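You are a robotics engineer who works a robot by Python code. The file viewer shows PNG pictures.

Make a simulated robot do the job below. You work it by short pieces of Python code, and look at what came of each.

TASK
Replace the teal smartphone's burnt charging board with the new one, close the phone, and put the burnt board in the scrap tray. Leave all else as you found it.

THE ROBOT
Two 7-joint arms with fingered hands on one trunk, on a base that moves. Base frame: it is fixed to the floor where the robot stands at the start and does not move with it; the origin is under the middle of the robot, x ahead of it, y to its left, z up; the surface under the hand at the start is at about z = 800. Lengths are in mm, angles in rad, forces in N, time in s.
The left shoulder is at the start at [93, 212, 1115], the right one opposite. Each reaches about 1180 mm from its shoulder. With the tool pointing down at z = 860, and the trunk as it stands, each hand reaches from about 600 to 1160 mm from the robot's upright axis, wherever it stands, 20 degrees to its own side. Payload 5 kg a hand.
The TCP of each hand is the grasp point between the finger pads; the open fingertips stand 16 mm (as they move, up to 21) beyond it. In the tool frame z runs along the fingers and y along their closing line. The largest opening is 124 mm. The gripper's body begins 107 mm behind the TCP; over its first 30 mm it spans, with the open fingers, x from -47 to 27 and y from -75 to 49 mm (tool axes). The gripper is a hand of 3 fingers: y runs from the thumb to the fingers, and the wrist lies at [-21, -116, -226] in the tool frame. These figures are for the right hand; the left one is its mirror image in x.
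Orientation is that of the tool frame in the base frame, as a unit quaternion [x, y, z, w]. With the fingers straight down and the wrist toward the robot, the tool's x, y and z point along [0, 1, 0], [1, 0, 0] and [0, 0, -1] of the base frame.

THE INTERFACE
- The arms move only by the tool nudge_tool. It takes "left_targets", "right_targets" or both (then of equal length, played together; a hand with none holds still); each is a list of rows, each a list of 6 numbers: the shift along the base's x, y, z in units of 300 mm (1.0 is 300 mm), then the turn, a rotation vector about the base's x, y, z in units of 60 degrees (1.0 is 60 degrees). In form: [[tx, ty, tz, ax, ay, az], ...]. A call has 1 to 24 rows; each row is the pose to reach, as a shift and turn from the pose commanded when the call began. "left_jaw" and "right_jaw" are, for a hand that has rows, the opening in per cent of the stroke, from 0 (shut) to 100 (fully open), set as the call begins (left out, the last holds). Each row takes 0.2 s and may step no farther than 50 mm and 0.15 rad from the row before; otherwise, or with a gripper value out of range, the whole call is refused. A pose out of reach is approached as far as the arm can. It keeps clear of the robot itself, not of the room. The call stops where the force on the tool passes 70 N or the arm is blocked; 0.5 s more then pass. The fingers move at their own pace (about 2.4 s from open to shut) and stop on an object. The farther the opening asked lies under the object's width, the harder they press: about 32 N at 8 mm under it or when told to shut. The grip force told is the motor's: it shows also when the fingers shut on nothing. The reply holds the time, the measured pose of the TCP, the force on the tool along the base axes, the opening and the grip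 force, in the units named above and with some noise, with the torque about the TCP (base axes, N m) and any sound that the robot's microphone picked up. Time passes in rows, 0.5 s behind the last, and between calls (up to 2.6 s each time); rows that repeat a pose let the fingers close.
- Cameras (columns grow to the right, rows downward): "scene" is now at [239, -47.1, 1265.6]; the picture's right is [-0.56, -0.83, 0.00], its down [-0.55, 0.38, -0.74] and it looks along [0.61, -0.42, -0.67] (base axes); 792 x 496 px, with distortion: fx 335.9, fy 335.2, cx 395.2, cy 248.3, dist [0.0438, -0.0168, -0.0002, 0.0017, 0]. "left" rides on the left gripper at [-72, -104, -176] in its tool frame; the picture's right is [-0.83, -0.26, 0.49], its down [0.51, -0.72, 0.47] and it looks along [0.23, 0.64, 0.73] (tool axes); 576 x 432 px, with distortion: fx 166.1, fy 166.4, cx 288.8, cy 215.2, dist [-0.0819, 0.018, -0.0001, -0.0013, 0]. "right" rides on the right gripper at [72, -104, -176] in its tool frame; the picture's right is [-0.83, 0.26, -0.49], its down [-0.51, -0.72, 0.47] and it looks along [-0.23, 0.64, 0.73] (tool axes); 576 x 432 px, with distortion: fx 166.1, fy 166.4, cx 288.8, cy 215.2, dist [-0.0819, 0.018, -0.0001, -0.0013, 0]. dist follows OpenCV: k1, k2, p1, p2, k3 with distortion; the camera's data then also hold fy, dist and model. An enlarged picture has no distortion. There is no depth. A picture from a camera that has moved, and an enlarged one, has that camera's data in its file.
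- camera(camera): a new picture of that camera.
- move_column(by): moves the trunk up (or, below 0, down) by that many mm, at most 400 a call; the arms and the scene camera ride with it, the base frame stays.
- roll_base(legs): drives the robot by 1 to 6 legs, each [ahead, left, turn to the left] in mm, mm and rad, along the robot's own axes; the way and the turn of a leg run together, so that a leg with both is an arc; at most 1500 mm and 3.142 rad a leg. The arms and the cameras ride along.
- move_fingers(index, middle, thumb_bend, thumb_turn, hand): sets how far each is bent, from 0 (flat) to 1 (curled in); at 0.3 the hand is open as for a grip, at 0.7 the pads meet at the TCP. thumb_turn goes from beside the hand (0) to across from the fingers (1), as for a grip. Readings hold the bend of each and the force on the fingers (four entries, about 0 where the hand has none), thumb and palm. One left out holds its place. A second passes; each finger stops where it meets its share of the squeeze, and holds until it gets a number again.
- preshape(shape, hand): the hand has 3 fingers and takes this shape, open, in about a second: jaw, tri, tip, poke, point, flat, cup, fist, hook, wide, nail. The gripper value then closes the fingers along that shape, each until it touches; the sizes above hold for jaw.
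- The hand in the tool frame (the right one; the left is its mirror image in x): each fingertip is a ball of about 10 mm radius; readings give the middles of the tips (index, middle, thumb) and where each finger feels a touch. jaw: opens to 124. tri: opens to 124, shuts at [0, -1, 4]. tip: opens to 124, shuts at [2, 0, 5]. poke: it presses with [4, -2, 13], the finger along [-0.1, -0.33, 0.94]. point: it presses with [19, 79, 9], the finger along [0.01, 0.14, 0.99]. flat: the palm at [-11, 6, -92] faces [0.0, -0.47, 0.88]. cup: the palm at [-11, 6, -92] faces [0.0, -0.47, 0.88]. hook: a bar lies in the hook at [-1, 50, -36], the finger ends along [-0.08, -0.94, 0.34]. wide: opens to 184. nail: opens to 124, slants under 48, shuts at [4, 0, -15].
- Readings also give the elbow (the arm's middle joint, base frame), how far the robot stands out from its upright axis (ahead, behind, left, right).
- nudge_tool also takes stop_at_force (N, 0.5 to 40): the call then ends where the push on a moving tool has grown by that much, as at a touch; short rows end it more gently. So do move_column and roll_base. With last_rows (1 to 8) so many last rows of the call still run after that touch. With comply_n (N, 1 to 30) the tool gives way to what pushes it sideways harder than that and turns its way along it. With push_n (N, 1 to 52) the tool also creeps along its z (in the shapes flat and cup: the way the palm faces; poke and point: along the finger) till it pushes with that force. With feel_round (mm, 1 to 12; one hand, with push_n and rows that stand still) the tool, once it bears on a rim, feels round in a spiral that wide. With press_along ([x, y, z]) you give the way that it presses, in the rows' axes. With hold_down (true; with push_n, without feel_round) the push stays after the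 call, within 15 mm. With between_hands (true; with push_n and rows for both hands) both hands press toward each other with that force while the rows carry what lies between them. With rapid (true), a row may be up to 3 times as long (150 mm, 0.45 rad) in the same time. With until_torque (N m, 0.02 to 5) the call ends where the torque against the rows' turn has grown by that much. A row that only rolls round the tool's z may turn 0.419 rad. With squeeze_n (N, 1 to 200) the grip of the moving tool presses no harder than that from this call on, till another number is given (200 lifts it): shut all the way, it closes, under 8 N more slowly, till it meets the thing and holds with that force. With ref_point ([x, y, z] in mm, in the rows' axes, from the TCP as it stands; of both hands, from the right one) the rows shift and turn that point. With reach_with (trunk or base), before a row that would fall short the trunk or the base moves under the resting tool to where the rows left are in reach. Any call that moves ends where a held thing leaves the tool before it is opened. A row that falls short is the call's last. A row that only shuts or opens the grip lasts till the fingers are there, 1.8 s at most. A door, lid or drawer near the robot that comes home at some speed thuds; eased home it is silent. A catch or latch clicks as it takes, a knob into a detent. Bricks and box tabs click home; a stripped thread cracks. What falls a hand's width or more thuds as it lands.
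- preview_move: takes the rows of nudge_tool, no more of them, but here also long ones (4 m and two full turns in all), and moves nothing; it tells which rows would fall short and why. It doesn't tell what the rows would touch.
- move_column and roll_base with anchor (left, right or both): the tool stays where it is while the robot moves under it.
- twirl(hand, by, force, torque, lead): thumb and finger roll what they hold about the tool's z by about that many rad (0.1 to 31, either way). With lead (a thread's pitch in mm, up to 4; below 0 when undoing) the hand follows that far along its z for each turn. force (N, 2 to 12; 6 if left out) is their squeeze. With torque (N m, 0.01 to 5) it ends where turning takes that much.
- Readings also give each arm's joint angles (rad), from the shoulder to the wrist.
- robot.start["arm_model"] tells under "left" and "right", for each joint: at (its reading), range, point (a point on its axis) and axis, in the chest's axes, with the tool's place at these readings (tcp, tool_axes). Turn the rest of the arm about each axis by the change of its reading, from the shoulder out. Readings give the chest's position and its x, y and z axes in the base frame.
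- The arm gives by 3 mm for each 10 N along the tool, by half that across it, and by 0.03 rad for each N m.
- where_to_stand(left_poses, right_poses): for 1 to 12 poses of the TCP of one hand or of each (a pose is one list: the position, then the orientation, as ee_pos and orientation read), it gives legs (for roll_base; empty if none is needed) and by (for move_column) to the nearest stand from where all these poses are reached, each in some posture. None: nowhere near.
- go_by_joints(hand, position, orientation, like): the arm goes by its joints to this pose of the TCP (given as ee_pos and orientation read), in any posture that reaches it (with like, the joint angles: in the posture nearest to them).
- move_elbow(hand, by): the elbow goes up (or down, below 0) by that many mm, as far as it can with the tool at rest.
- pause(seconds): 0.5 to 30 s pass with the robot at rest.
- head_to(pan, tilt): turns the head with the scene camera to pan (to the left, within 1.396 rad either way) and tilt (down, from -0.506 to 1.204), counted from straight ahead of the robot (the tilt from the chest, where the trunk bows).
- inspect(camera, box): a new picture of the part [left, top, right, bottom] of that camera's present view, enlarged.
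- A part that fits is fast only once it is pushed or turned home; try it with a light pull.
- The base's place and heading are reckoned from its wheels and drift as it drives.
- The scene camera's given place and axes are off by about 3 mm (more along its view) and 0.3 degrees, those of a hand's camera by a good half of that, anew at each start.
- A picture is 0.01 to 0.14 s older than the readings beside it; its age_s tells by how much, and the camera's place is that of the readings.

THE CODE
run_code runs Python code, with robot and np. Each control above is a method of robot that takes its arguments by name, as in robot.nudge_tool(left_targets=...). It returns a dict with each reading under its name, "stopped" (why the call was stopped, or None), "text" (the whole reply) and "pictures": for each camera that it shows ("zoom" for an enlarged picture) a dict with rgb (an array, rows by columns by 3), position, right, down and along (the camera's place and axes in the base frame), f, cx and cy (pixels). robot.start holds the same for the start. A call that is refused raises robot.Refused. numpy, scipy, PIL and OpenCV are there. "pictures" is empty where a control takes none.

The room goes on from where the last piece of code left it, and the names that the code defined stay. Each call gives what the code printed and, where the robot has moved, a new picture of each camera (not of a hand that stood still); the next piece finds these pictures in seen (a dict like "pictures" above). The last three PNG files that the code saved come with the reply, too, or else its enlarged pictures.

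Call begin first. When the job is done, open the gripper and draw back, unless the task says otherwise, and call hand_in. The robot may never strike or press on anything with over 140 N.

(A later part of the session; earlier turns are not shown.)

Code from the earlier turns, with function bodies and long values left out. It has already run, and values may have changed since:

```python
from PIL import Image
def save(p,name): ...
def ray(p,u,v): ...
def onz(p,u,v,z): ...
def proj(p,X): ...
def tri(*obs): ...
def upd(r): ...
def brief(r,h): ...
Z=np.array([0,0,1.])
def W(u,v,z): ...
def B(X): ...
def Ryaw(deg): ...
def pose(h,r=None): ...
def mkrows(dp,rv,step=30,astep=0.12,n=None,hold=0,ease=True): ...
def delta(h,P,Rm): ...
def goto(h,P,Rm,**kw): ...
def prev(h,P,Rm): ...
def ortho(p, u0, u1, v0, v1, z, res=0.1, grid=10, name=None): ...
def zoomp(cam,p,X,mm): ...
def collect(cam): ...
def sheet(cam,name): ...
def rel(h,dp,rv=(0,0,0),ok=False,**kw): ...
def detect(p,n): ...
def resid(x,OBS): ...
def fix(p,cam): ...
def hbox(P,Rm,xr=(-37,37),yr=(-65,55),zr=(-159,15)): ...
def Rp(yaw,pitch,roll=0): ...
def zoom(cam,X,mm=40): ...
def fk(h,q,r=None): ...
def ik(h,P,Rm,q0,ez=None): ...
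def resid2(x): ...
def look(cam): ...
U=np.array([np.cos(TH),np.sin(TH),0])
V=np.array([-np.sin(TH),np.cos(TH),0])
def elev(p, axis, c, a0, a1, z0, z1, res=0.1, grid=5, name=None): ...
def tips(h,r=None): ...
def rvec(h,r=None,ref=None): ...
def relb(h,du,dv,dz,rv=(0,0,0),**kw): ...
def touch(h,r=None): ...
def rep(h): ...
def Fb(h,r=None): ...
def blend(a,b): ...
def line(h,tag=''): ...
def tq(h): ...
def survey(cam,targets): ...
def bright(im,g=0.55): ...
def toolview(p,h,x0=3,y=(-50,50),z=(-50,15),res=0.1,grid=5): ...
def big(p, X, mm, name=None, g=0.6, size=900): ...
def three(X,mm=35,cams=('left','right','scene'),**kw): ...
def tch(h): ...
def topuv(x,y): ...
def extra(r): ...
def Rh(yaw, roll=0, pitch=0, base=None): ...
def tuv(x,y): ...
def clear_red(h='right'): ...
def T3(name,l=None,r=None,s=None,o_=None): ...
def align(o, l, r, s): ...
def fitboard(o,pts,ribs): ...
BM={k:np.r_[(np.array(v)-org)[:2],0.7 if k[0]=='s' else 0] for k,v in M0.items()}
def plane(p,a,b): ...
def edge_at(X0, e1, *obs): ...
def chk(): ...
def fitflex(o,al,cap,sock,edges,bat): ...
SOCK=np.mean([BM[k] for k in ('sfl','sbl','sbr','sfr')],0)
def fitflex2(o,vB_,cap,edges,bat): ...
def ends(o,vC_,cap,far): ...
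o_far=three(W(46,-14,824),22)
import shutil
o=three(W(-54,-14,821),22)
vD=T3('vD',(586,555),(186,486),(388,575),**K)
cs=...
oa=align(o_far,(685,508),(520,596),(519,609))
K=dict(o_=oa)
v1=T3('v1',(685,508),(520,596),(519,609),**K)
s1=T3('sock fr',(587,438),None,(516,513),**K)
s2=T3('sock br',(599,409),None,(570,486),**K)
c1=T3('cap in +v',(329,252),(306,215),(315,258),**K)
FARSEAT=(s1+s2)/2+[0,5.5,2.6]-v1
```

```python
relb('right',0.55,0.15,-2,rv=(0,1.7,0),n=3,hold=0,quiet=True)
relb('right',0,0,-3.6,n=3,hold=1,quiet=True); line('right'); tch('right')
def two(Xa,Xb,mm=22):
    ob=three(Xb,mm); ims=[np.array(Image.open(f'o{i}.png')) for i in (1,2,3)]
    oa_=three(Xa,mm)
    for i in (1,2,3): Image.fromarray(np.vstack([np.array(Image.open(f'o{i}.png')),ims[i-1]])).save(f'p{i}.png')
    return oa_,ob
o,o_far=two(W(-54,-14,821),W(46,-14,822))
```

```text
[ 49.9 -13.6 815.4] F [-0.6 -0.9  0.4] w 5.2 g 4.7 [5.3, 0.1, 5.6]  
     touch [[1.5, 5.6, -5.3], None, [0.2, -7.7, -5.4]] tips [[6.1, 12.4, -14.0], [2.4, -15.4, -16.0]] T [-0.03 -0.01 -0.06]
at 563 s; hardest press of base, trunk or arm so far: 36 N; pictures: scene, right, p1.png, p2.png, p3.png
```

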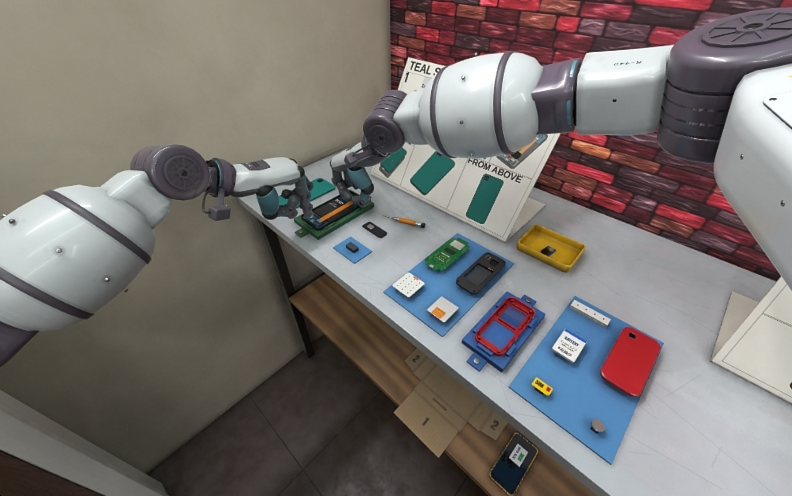

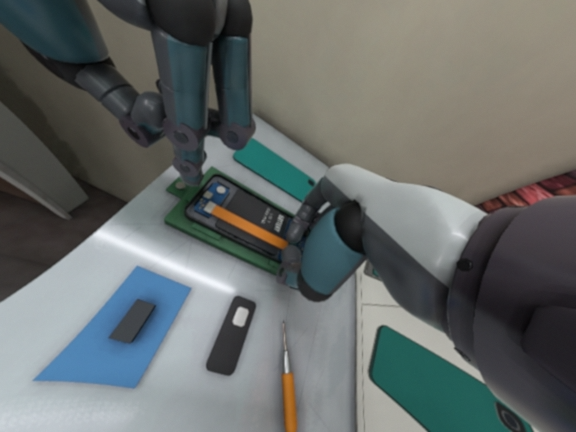

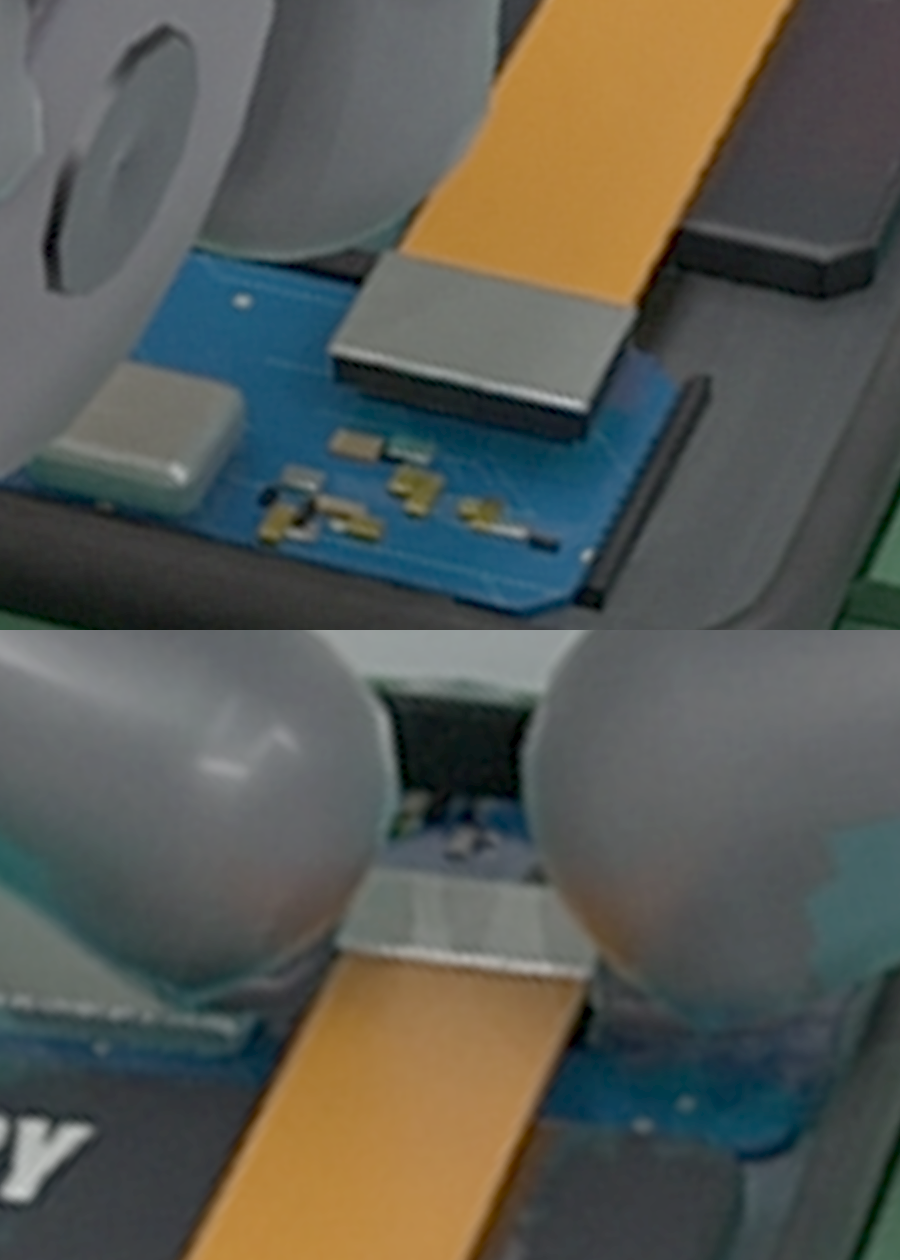

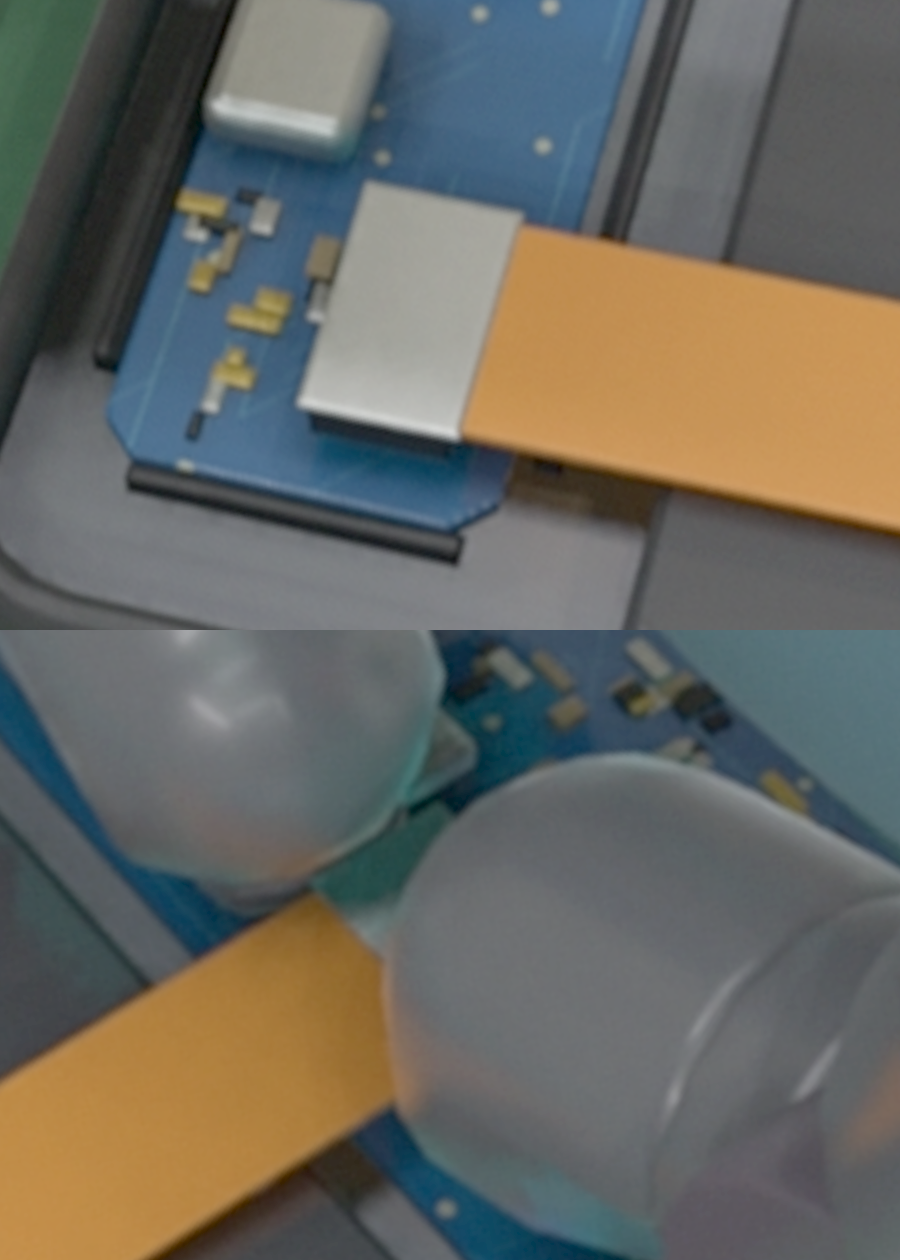

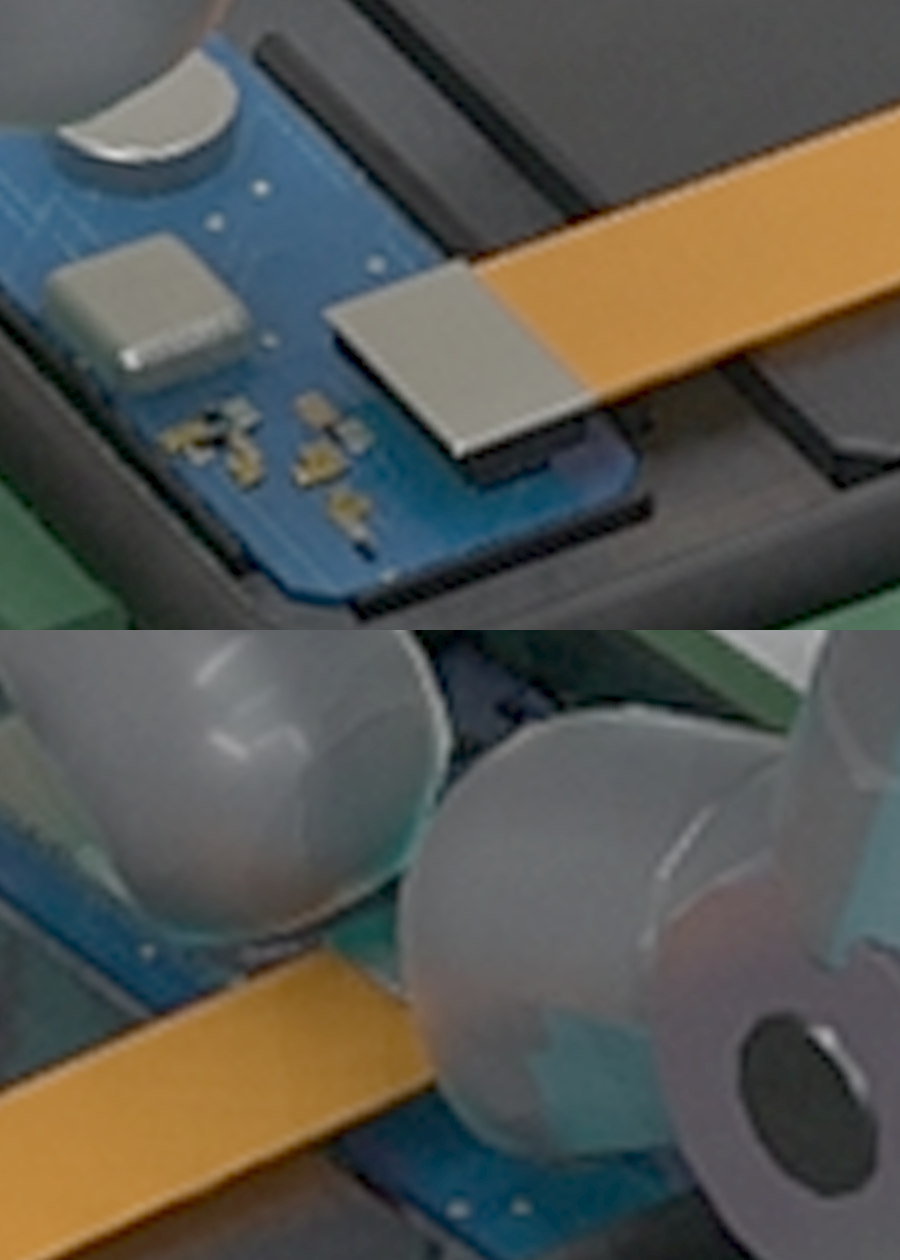

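```python
def nearoff(o,vD_,caps):
    oa=align(o,*vD_); C=('left','right','scene')
    t3=lambda v: B(tri(*[(oa[c],*p) for c,p in zip(C,v) if p is not None])[0])
    off=np.mean([t3(c) for c in caps],0)-(t3(vD_)+SOCK-BM['vD']+[0,0,2.6]); print('near offset',off.round(2)); return off
def faroff(o,v2_,c1_):
    oa=align(o,*v2_); C=('left','right','scene')
    t3=lambda v: B(tri(*[(oa[c],*p) for c,p in zip(C,v) if p is not None])[0])
    off=t3(c1_)+[4,-6.5,0]-(t3(v2_)+FARSEAT+[2.67,-1.53,-0.1]); print('far offset',off.round(2)); return off
nearoff(o,((586,555),(185,467),(389,575)),[((329,349),(367,181),(323,313)),((386,250),(524,212),(462,257)),((638,307),(460,438),(600,400)),((588,409),(298,404),(461,455))])
faroff(o_far,((643,495),(446,580),(457,580)),((334,315),(311,254),(322,316)))
```

```text
near offset [-0.4  -0.28  1.2 ]
far offset [-0.71 -0.18  2.26]
at 563 s; hardest press of base, trunk or arm so far: 36 N; pictures: none, as the robot has not moved
```

```python
relb('right',0.5,0.25,-0.8,n=1,hold=1,quiet=True); line('right')
relb('right',0,0,-1.8,n=2,hold=2,quiet=True); line('right'); tch('right')
o,o_far=two(W(-54,-14,821),W(46,-14,822))
```

```text
[ 50.7 -14.  814.8] F [ 0.5 -1.3 -1.1] w 4.8 g 5.4 [6.5, 0.1, 5.4] ['heard: snap'] 
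 [ 50.3 -12.8 814. ] F [ 1.  -2.1 -0.1] w 4.6 g 5.3 [9.4, 0.0, 6.3]  
     touch [[3.0, 5.7, -5.1], None, [0.3, -8.3, -6.4]] tips [[6.1, 12.4, -14.0], [3.0, -14.9, -15.5]] T [0.03 0.04 0.03]
at 565 s; hardest press of base, trunk or arm so far: 36 N; pictures: scene, p1.png, p2.png, p3.png
```

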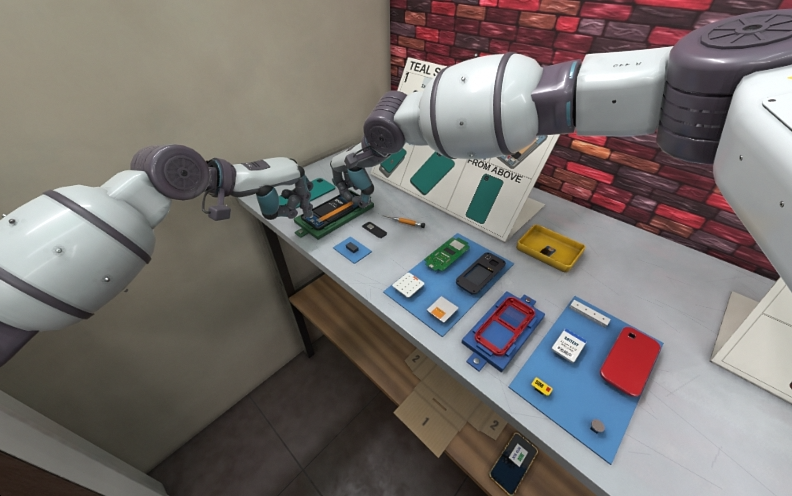

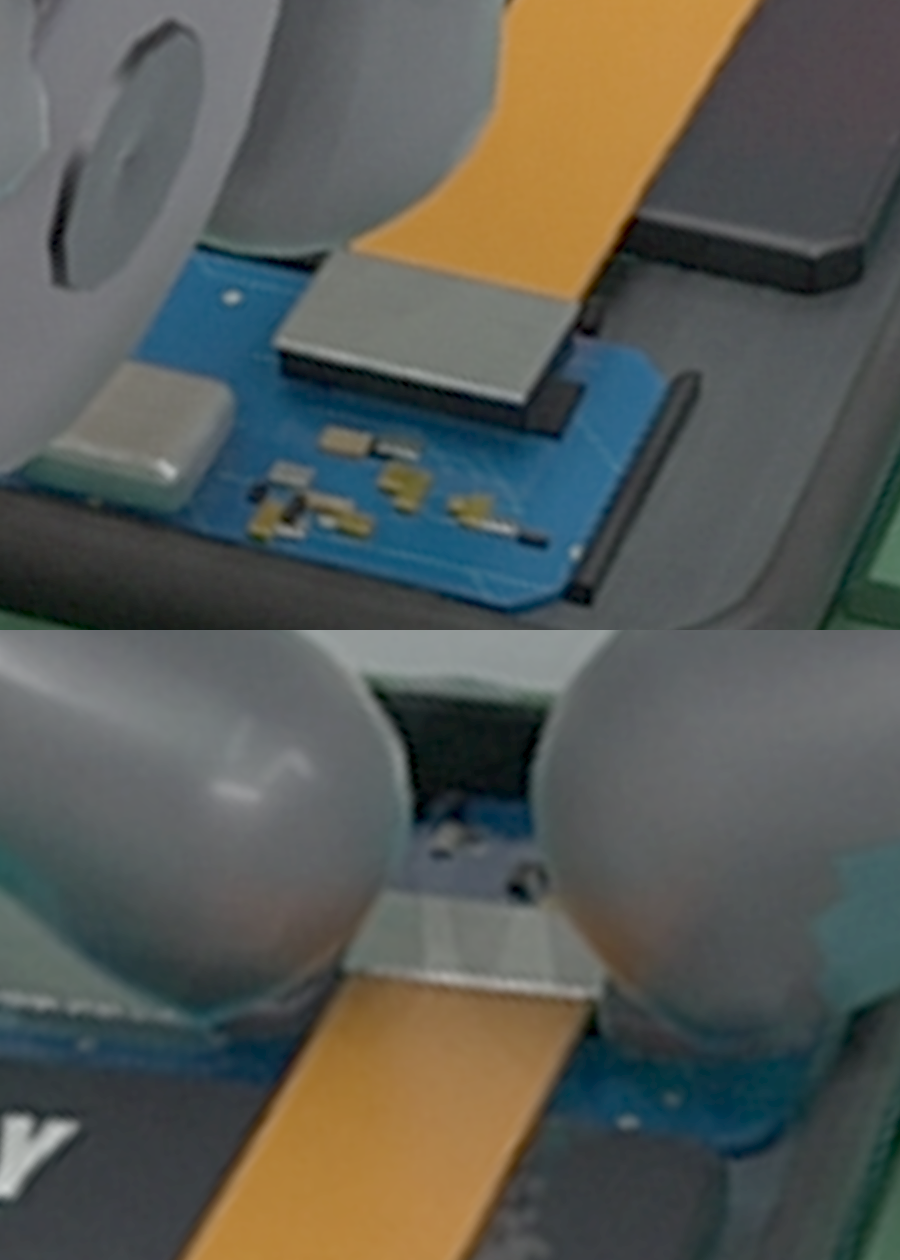

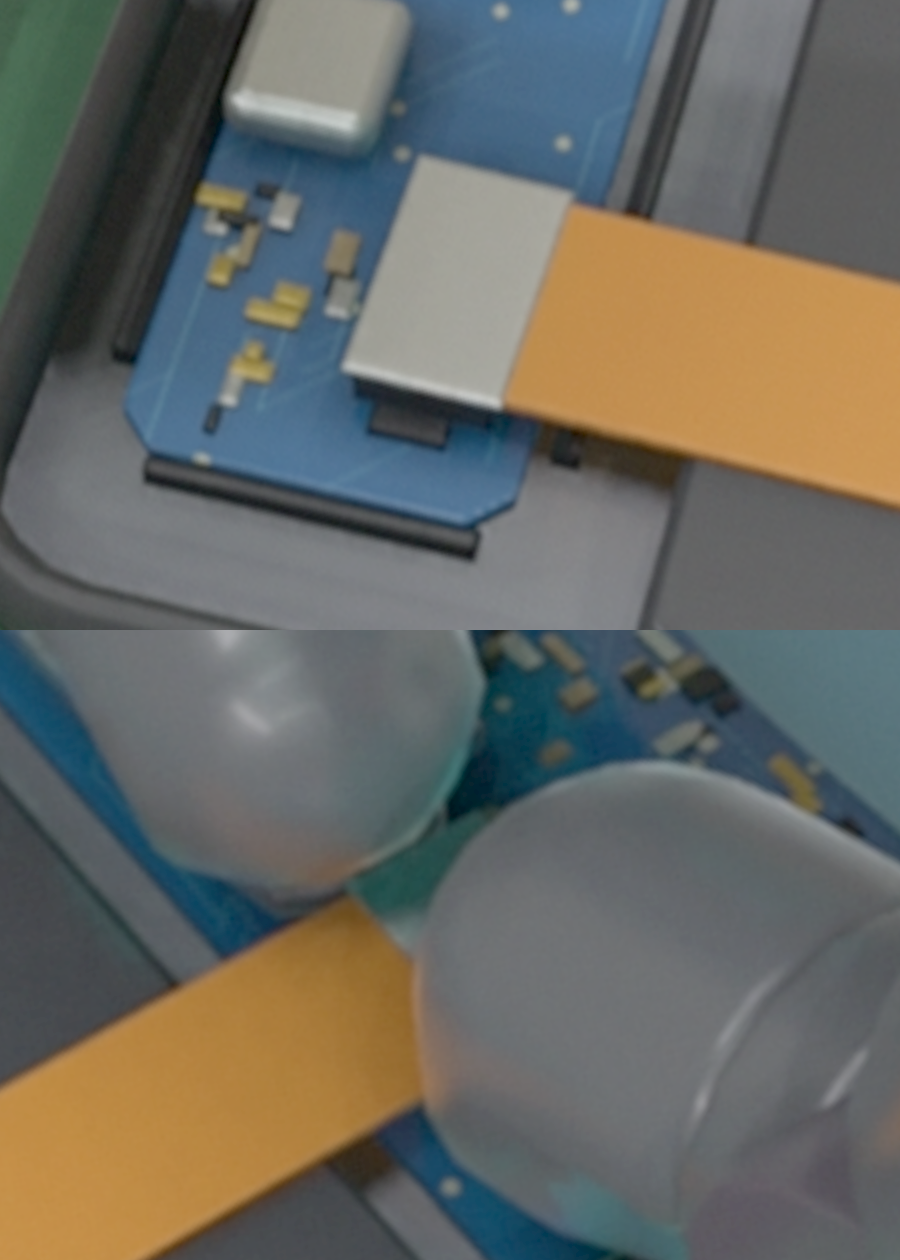

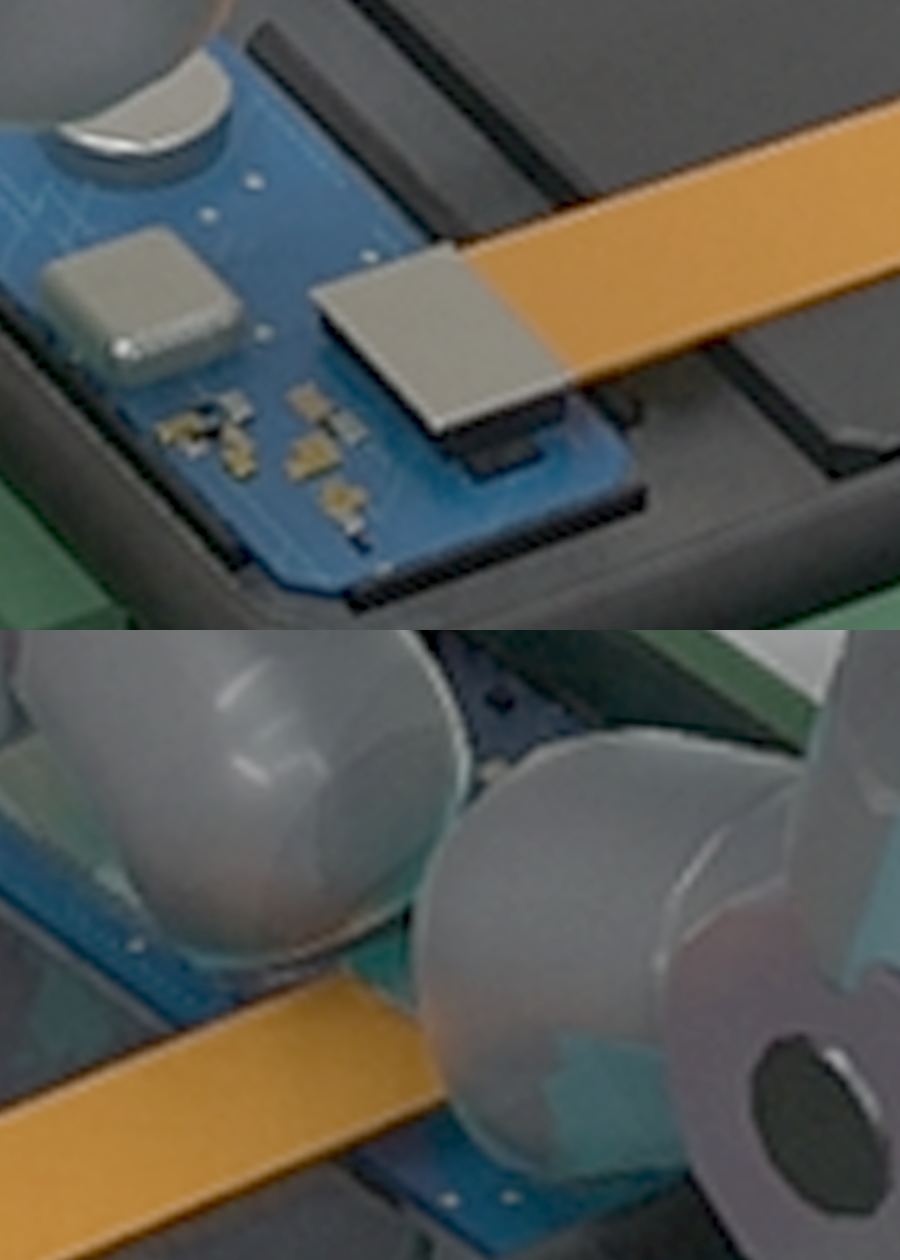

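```python
relb('right',0,0,0.6,n=1,hold=3,jaw=7.8,quiet=True); line('right'); tch('right')
relb('right',0,0,8,n=4,hold=1,quiet=True); line('right'); tch('right')
relb('right',0,0,12,n=2,hold=1,quiet=True); line('right'); tch('right')
o,o_far=two(W(-54,-14,821),W(46,-14,822))
```

```text
[ 51.1 -12.8 814.5] F [ 0.8  0.9 -0.2] w 9.4 g 0.0 [0.6, 0.0, 7.2]  
     touch [[9.7, 8.7, -3.5], None, [3.6, -15.5, -6.3]] tips [[6.3, 15.0, -14.4], [3.3, -17.7, -15.4]] T [ 0.01 -0.01 -0.01]
 [ 50.7 -13.7 821.4] F [-0.6 -0.4  1. ] w 10.0 g 0.0 [0.0, 0.0, 0.6] ['heard: pop'] 
     touch [None, None, [-0.8, -9.9, -5.7]] tips [[5.7, 14.7, -13.6], [1.6, -17.3, -15.9]] T [-0.03  0.02 -0.01]
 [ 50.1 -13.5 834.1] F [0.1 0.1 0.7] w 10.1 g 0.1 [0.1, 0.0, 0.4]  
     touch [None, None, [1.2, -10.3, -6.2]] tips [[5.7, 14.7, -13.6], [3.7, -17.0, -16.1]] T [-0.04 -0.02  0.02]
at 569 s; hardest press of base, trunk or arm so far: 36 N; pictures: scene, right, p1.png, p2.png, p3.png
```

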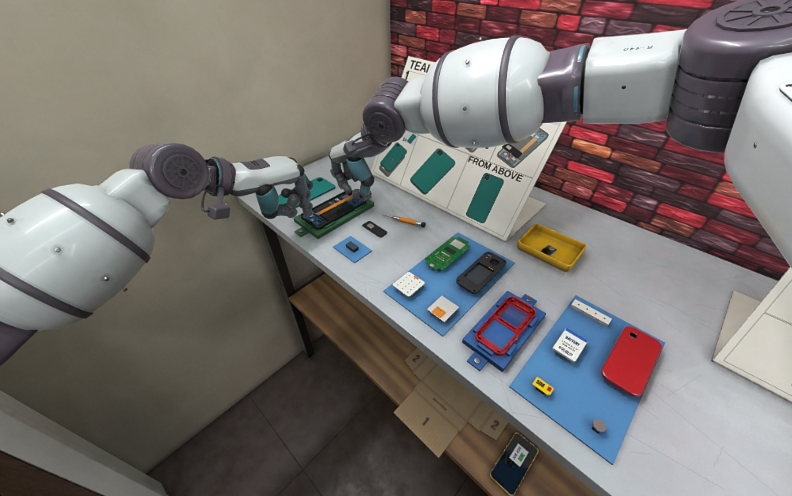

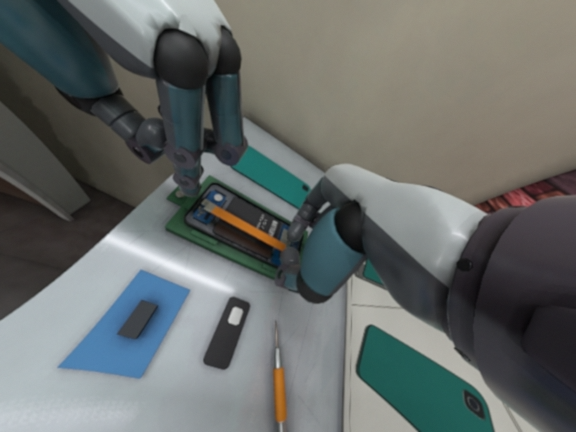

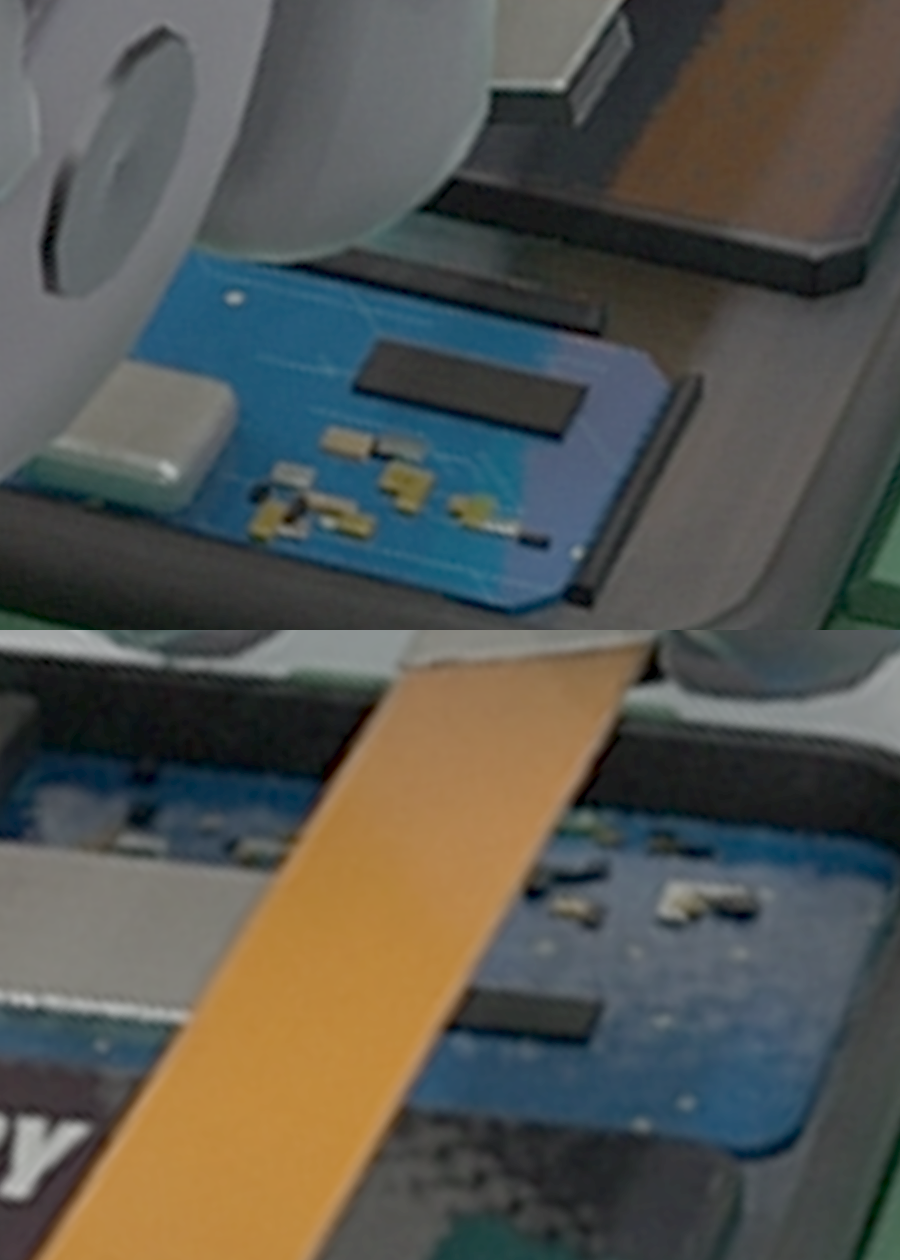

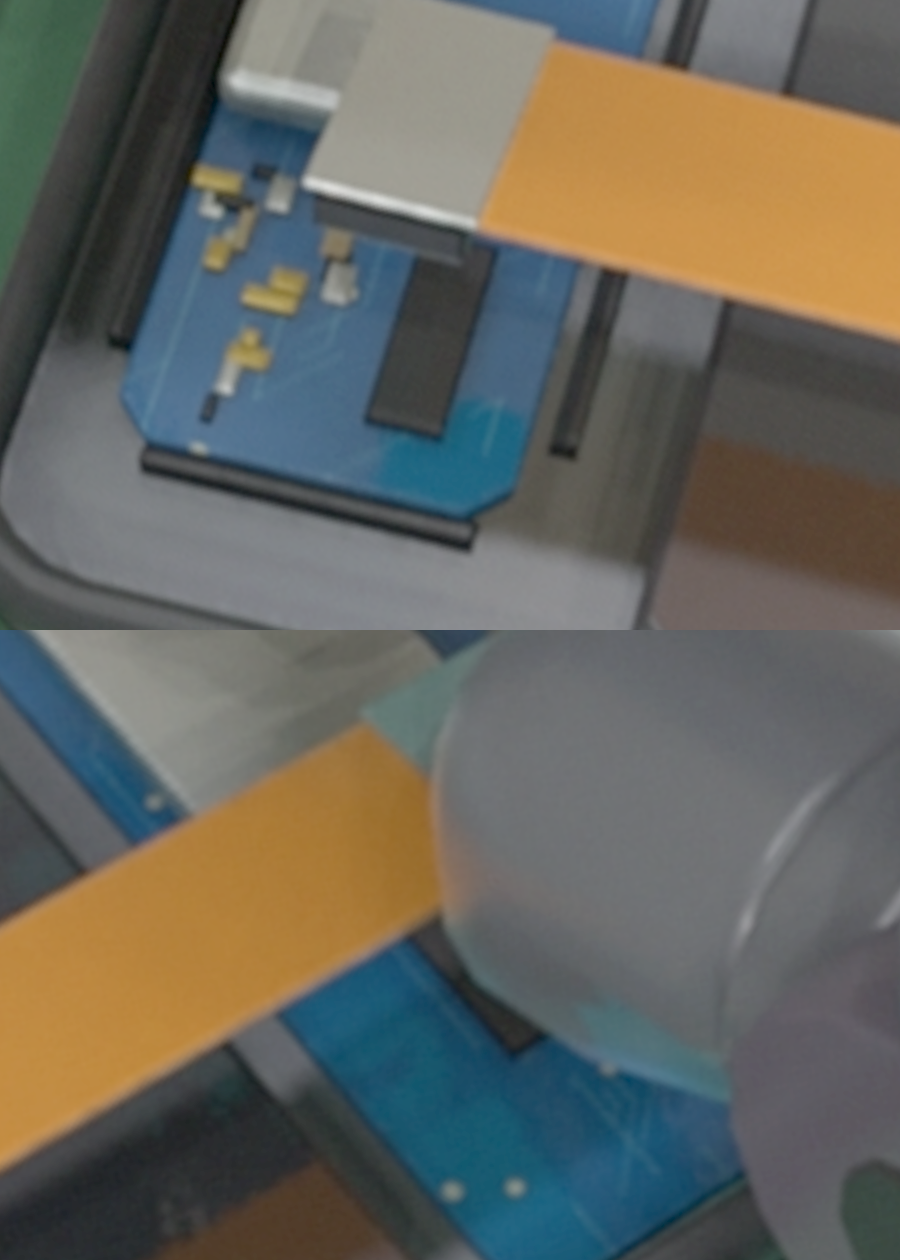

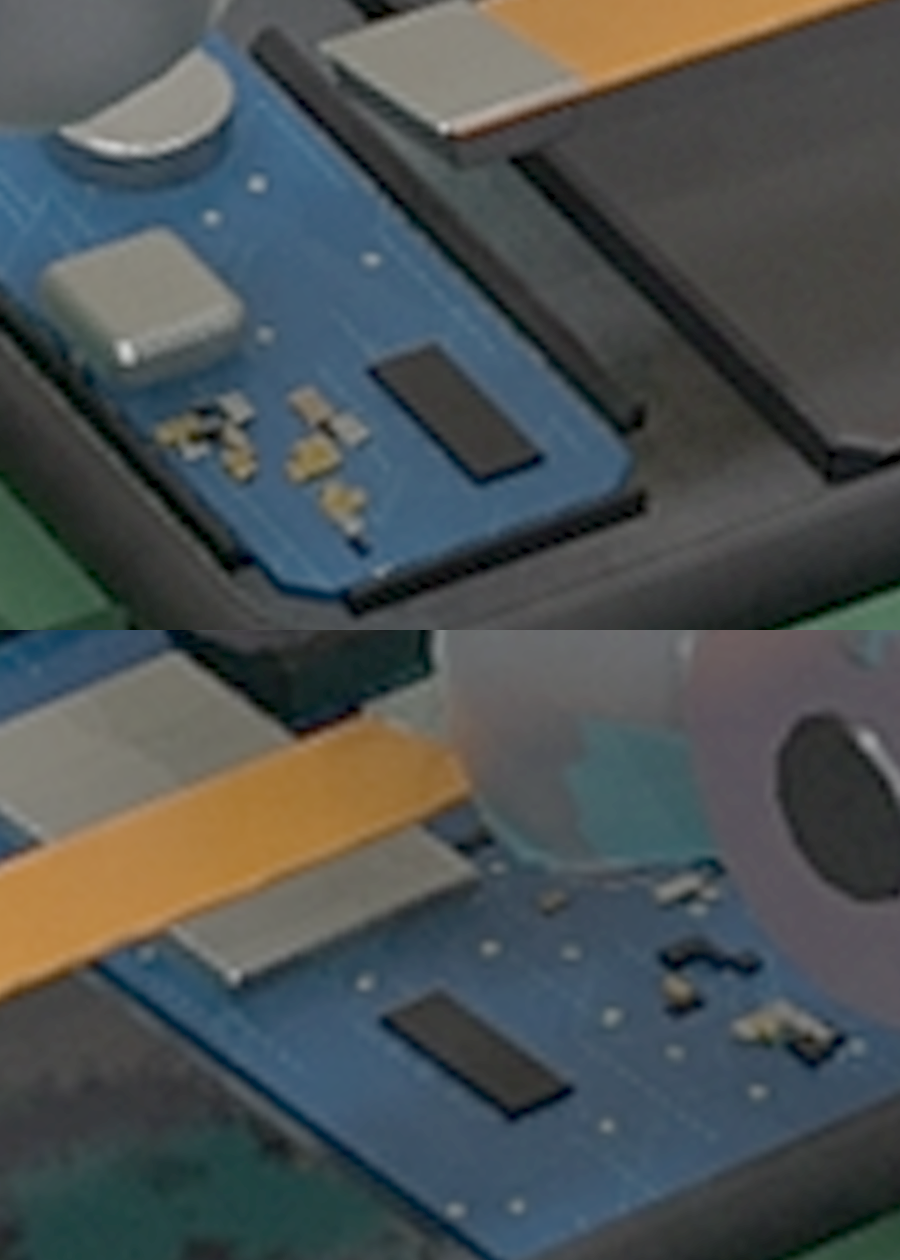

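```python
def t3f(oa): 
    C=('left','right','scene')
    return lambda v: B(tri(*[(oa[c],*p) for c,p in zip(C,v) if p is not None])[0])
vD_=((577,552),(198,447),(382,572)); oa=align(o,*vD_); t3=t3f(oa); seat=t3(vD_)+SOCK-BM['vD']+[0,0,2.6]
e_=t3(((567,87),(304,183),(447,127))); i_=t3((None,(480,224),(582,83)))
print('near end -v',(e_-seat-[-4,-6.5,0]).round(2),'near inner -v',(i_-seat-[4,-6.5,0]).round(2))
faroff(o_far,((642,495),(453,560),(455,579)),((402,38),(361,82),(368,83)))
o=three(W(0,-14,838),62)
```

```text
near end -v [-0.25  0.38 19.78] near inner -v [-0.3   0.9  19.15]
far offset [-0.21 -3.39 17.53]
at 569 s; hardest press of base, trunk or arm so far: 36 N; pictures: o1.png, o2.png, o3.png
```

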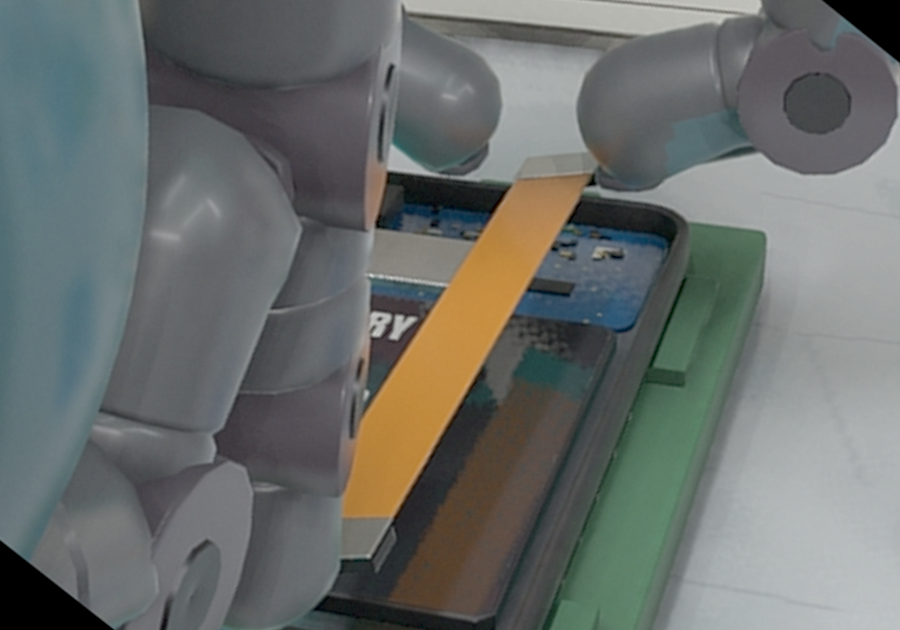

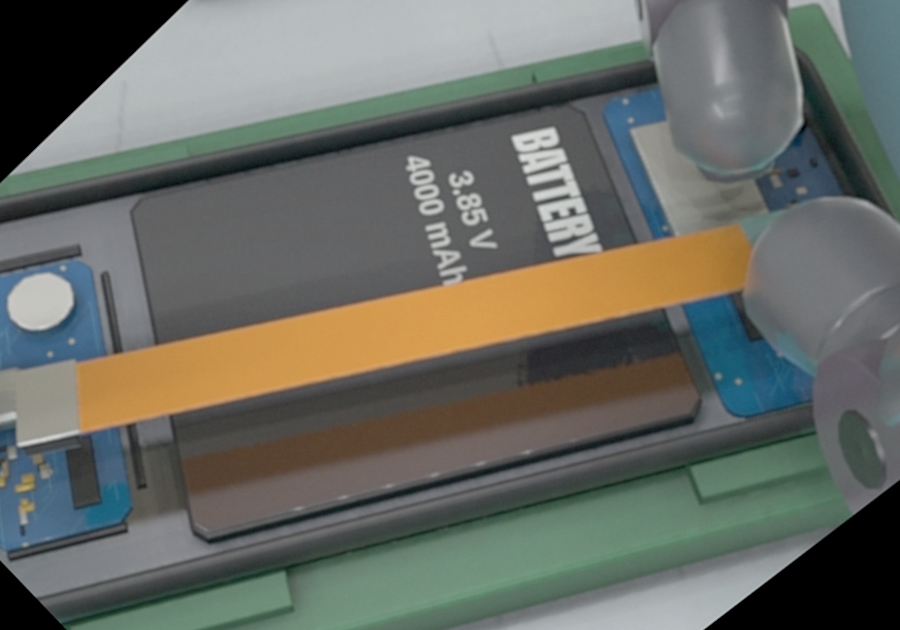

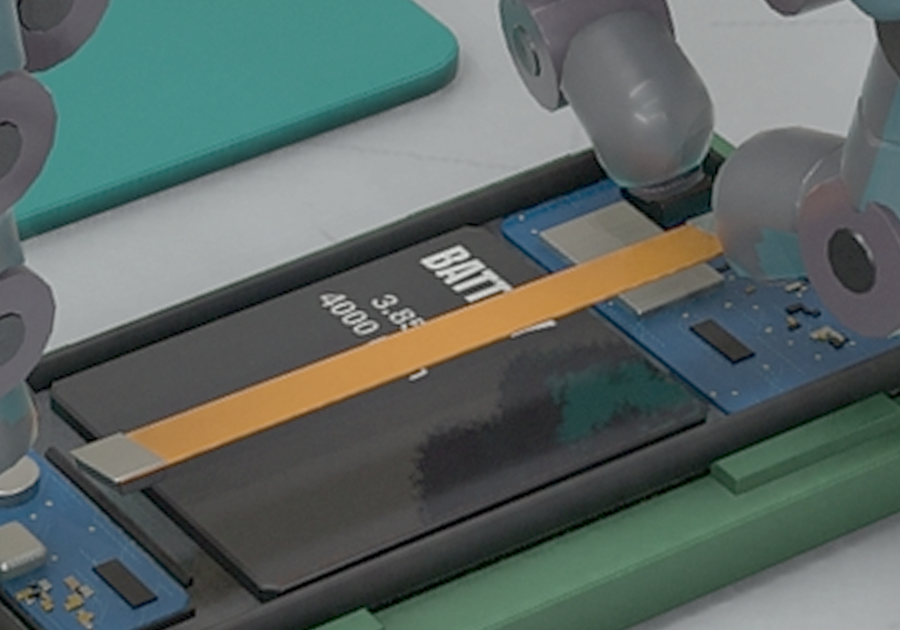

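```python
def rows_b(h,lst,**kw):
    rows=[list(np.r_[(a[0]*U+a[1]*V+a[2]*Z)/300,(np.array(a[3])@np.array([U,V,Z]))/60 if len(a)>3 else np.zeros(3)]) for a in lst]
    return upd(robot.nudge_tool(**{h+'_targets':rows},**kw))
yv=(0,0,2.1)
rows_b('right',[(0.1,1.6,-4,(0,0,1.0)),(0.2,3.2,-10,yv),(0.2,3.2,-14.5,yv),(0.2,3.2,-16.8,yv),(0.2,3.2,-18,yv),(0.2,3.2,-18.9,yv),(0.2,3.2,-18.9,yv)]); line('right'); tch('right')
o,o_far=two(W(-54,-14,821),W(46,-14,822))
```

```text
[ 50.6 -10.9 816. ] F [ 0.9 -0.3  0.3] w 10.0 g 0.1 [0.1, 0.0, 0.2]  
     touch None tips [[5.7, 14.7, -13.6], [2.1, -17.5, -16.5]] T [ 0.   -0.01 -0.04]
at 570 s; hardest press of base, trunk or arm so far: 36 N; pictures: scene, right, p1.png, p2.png, p3.png
```

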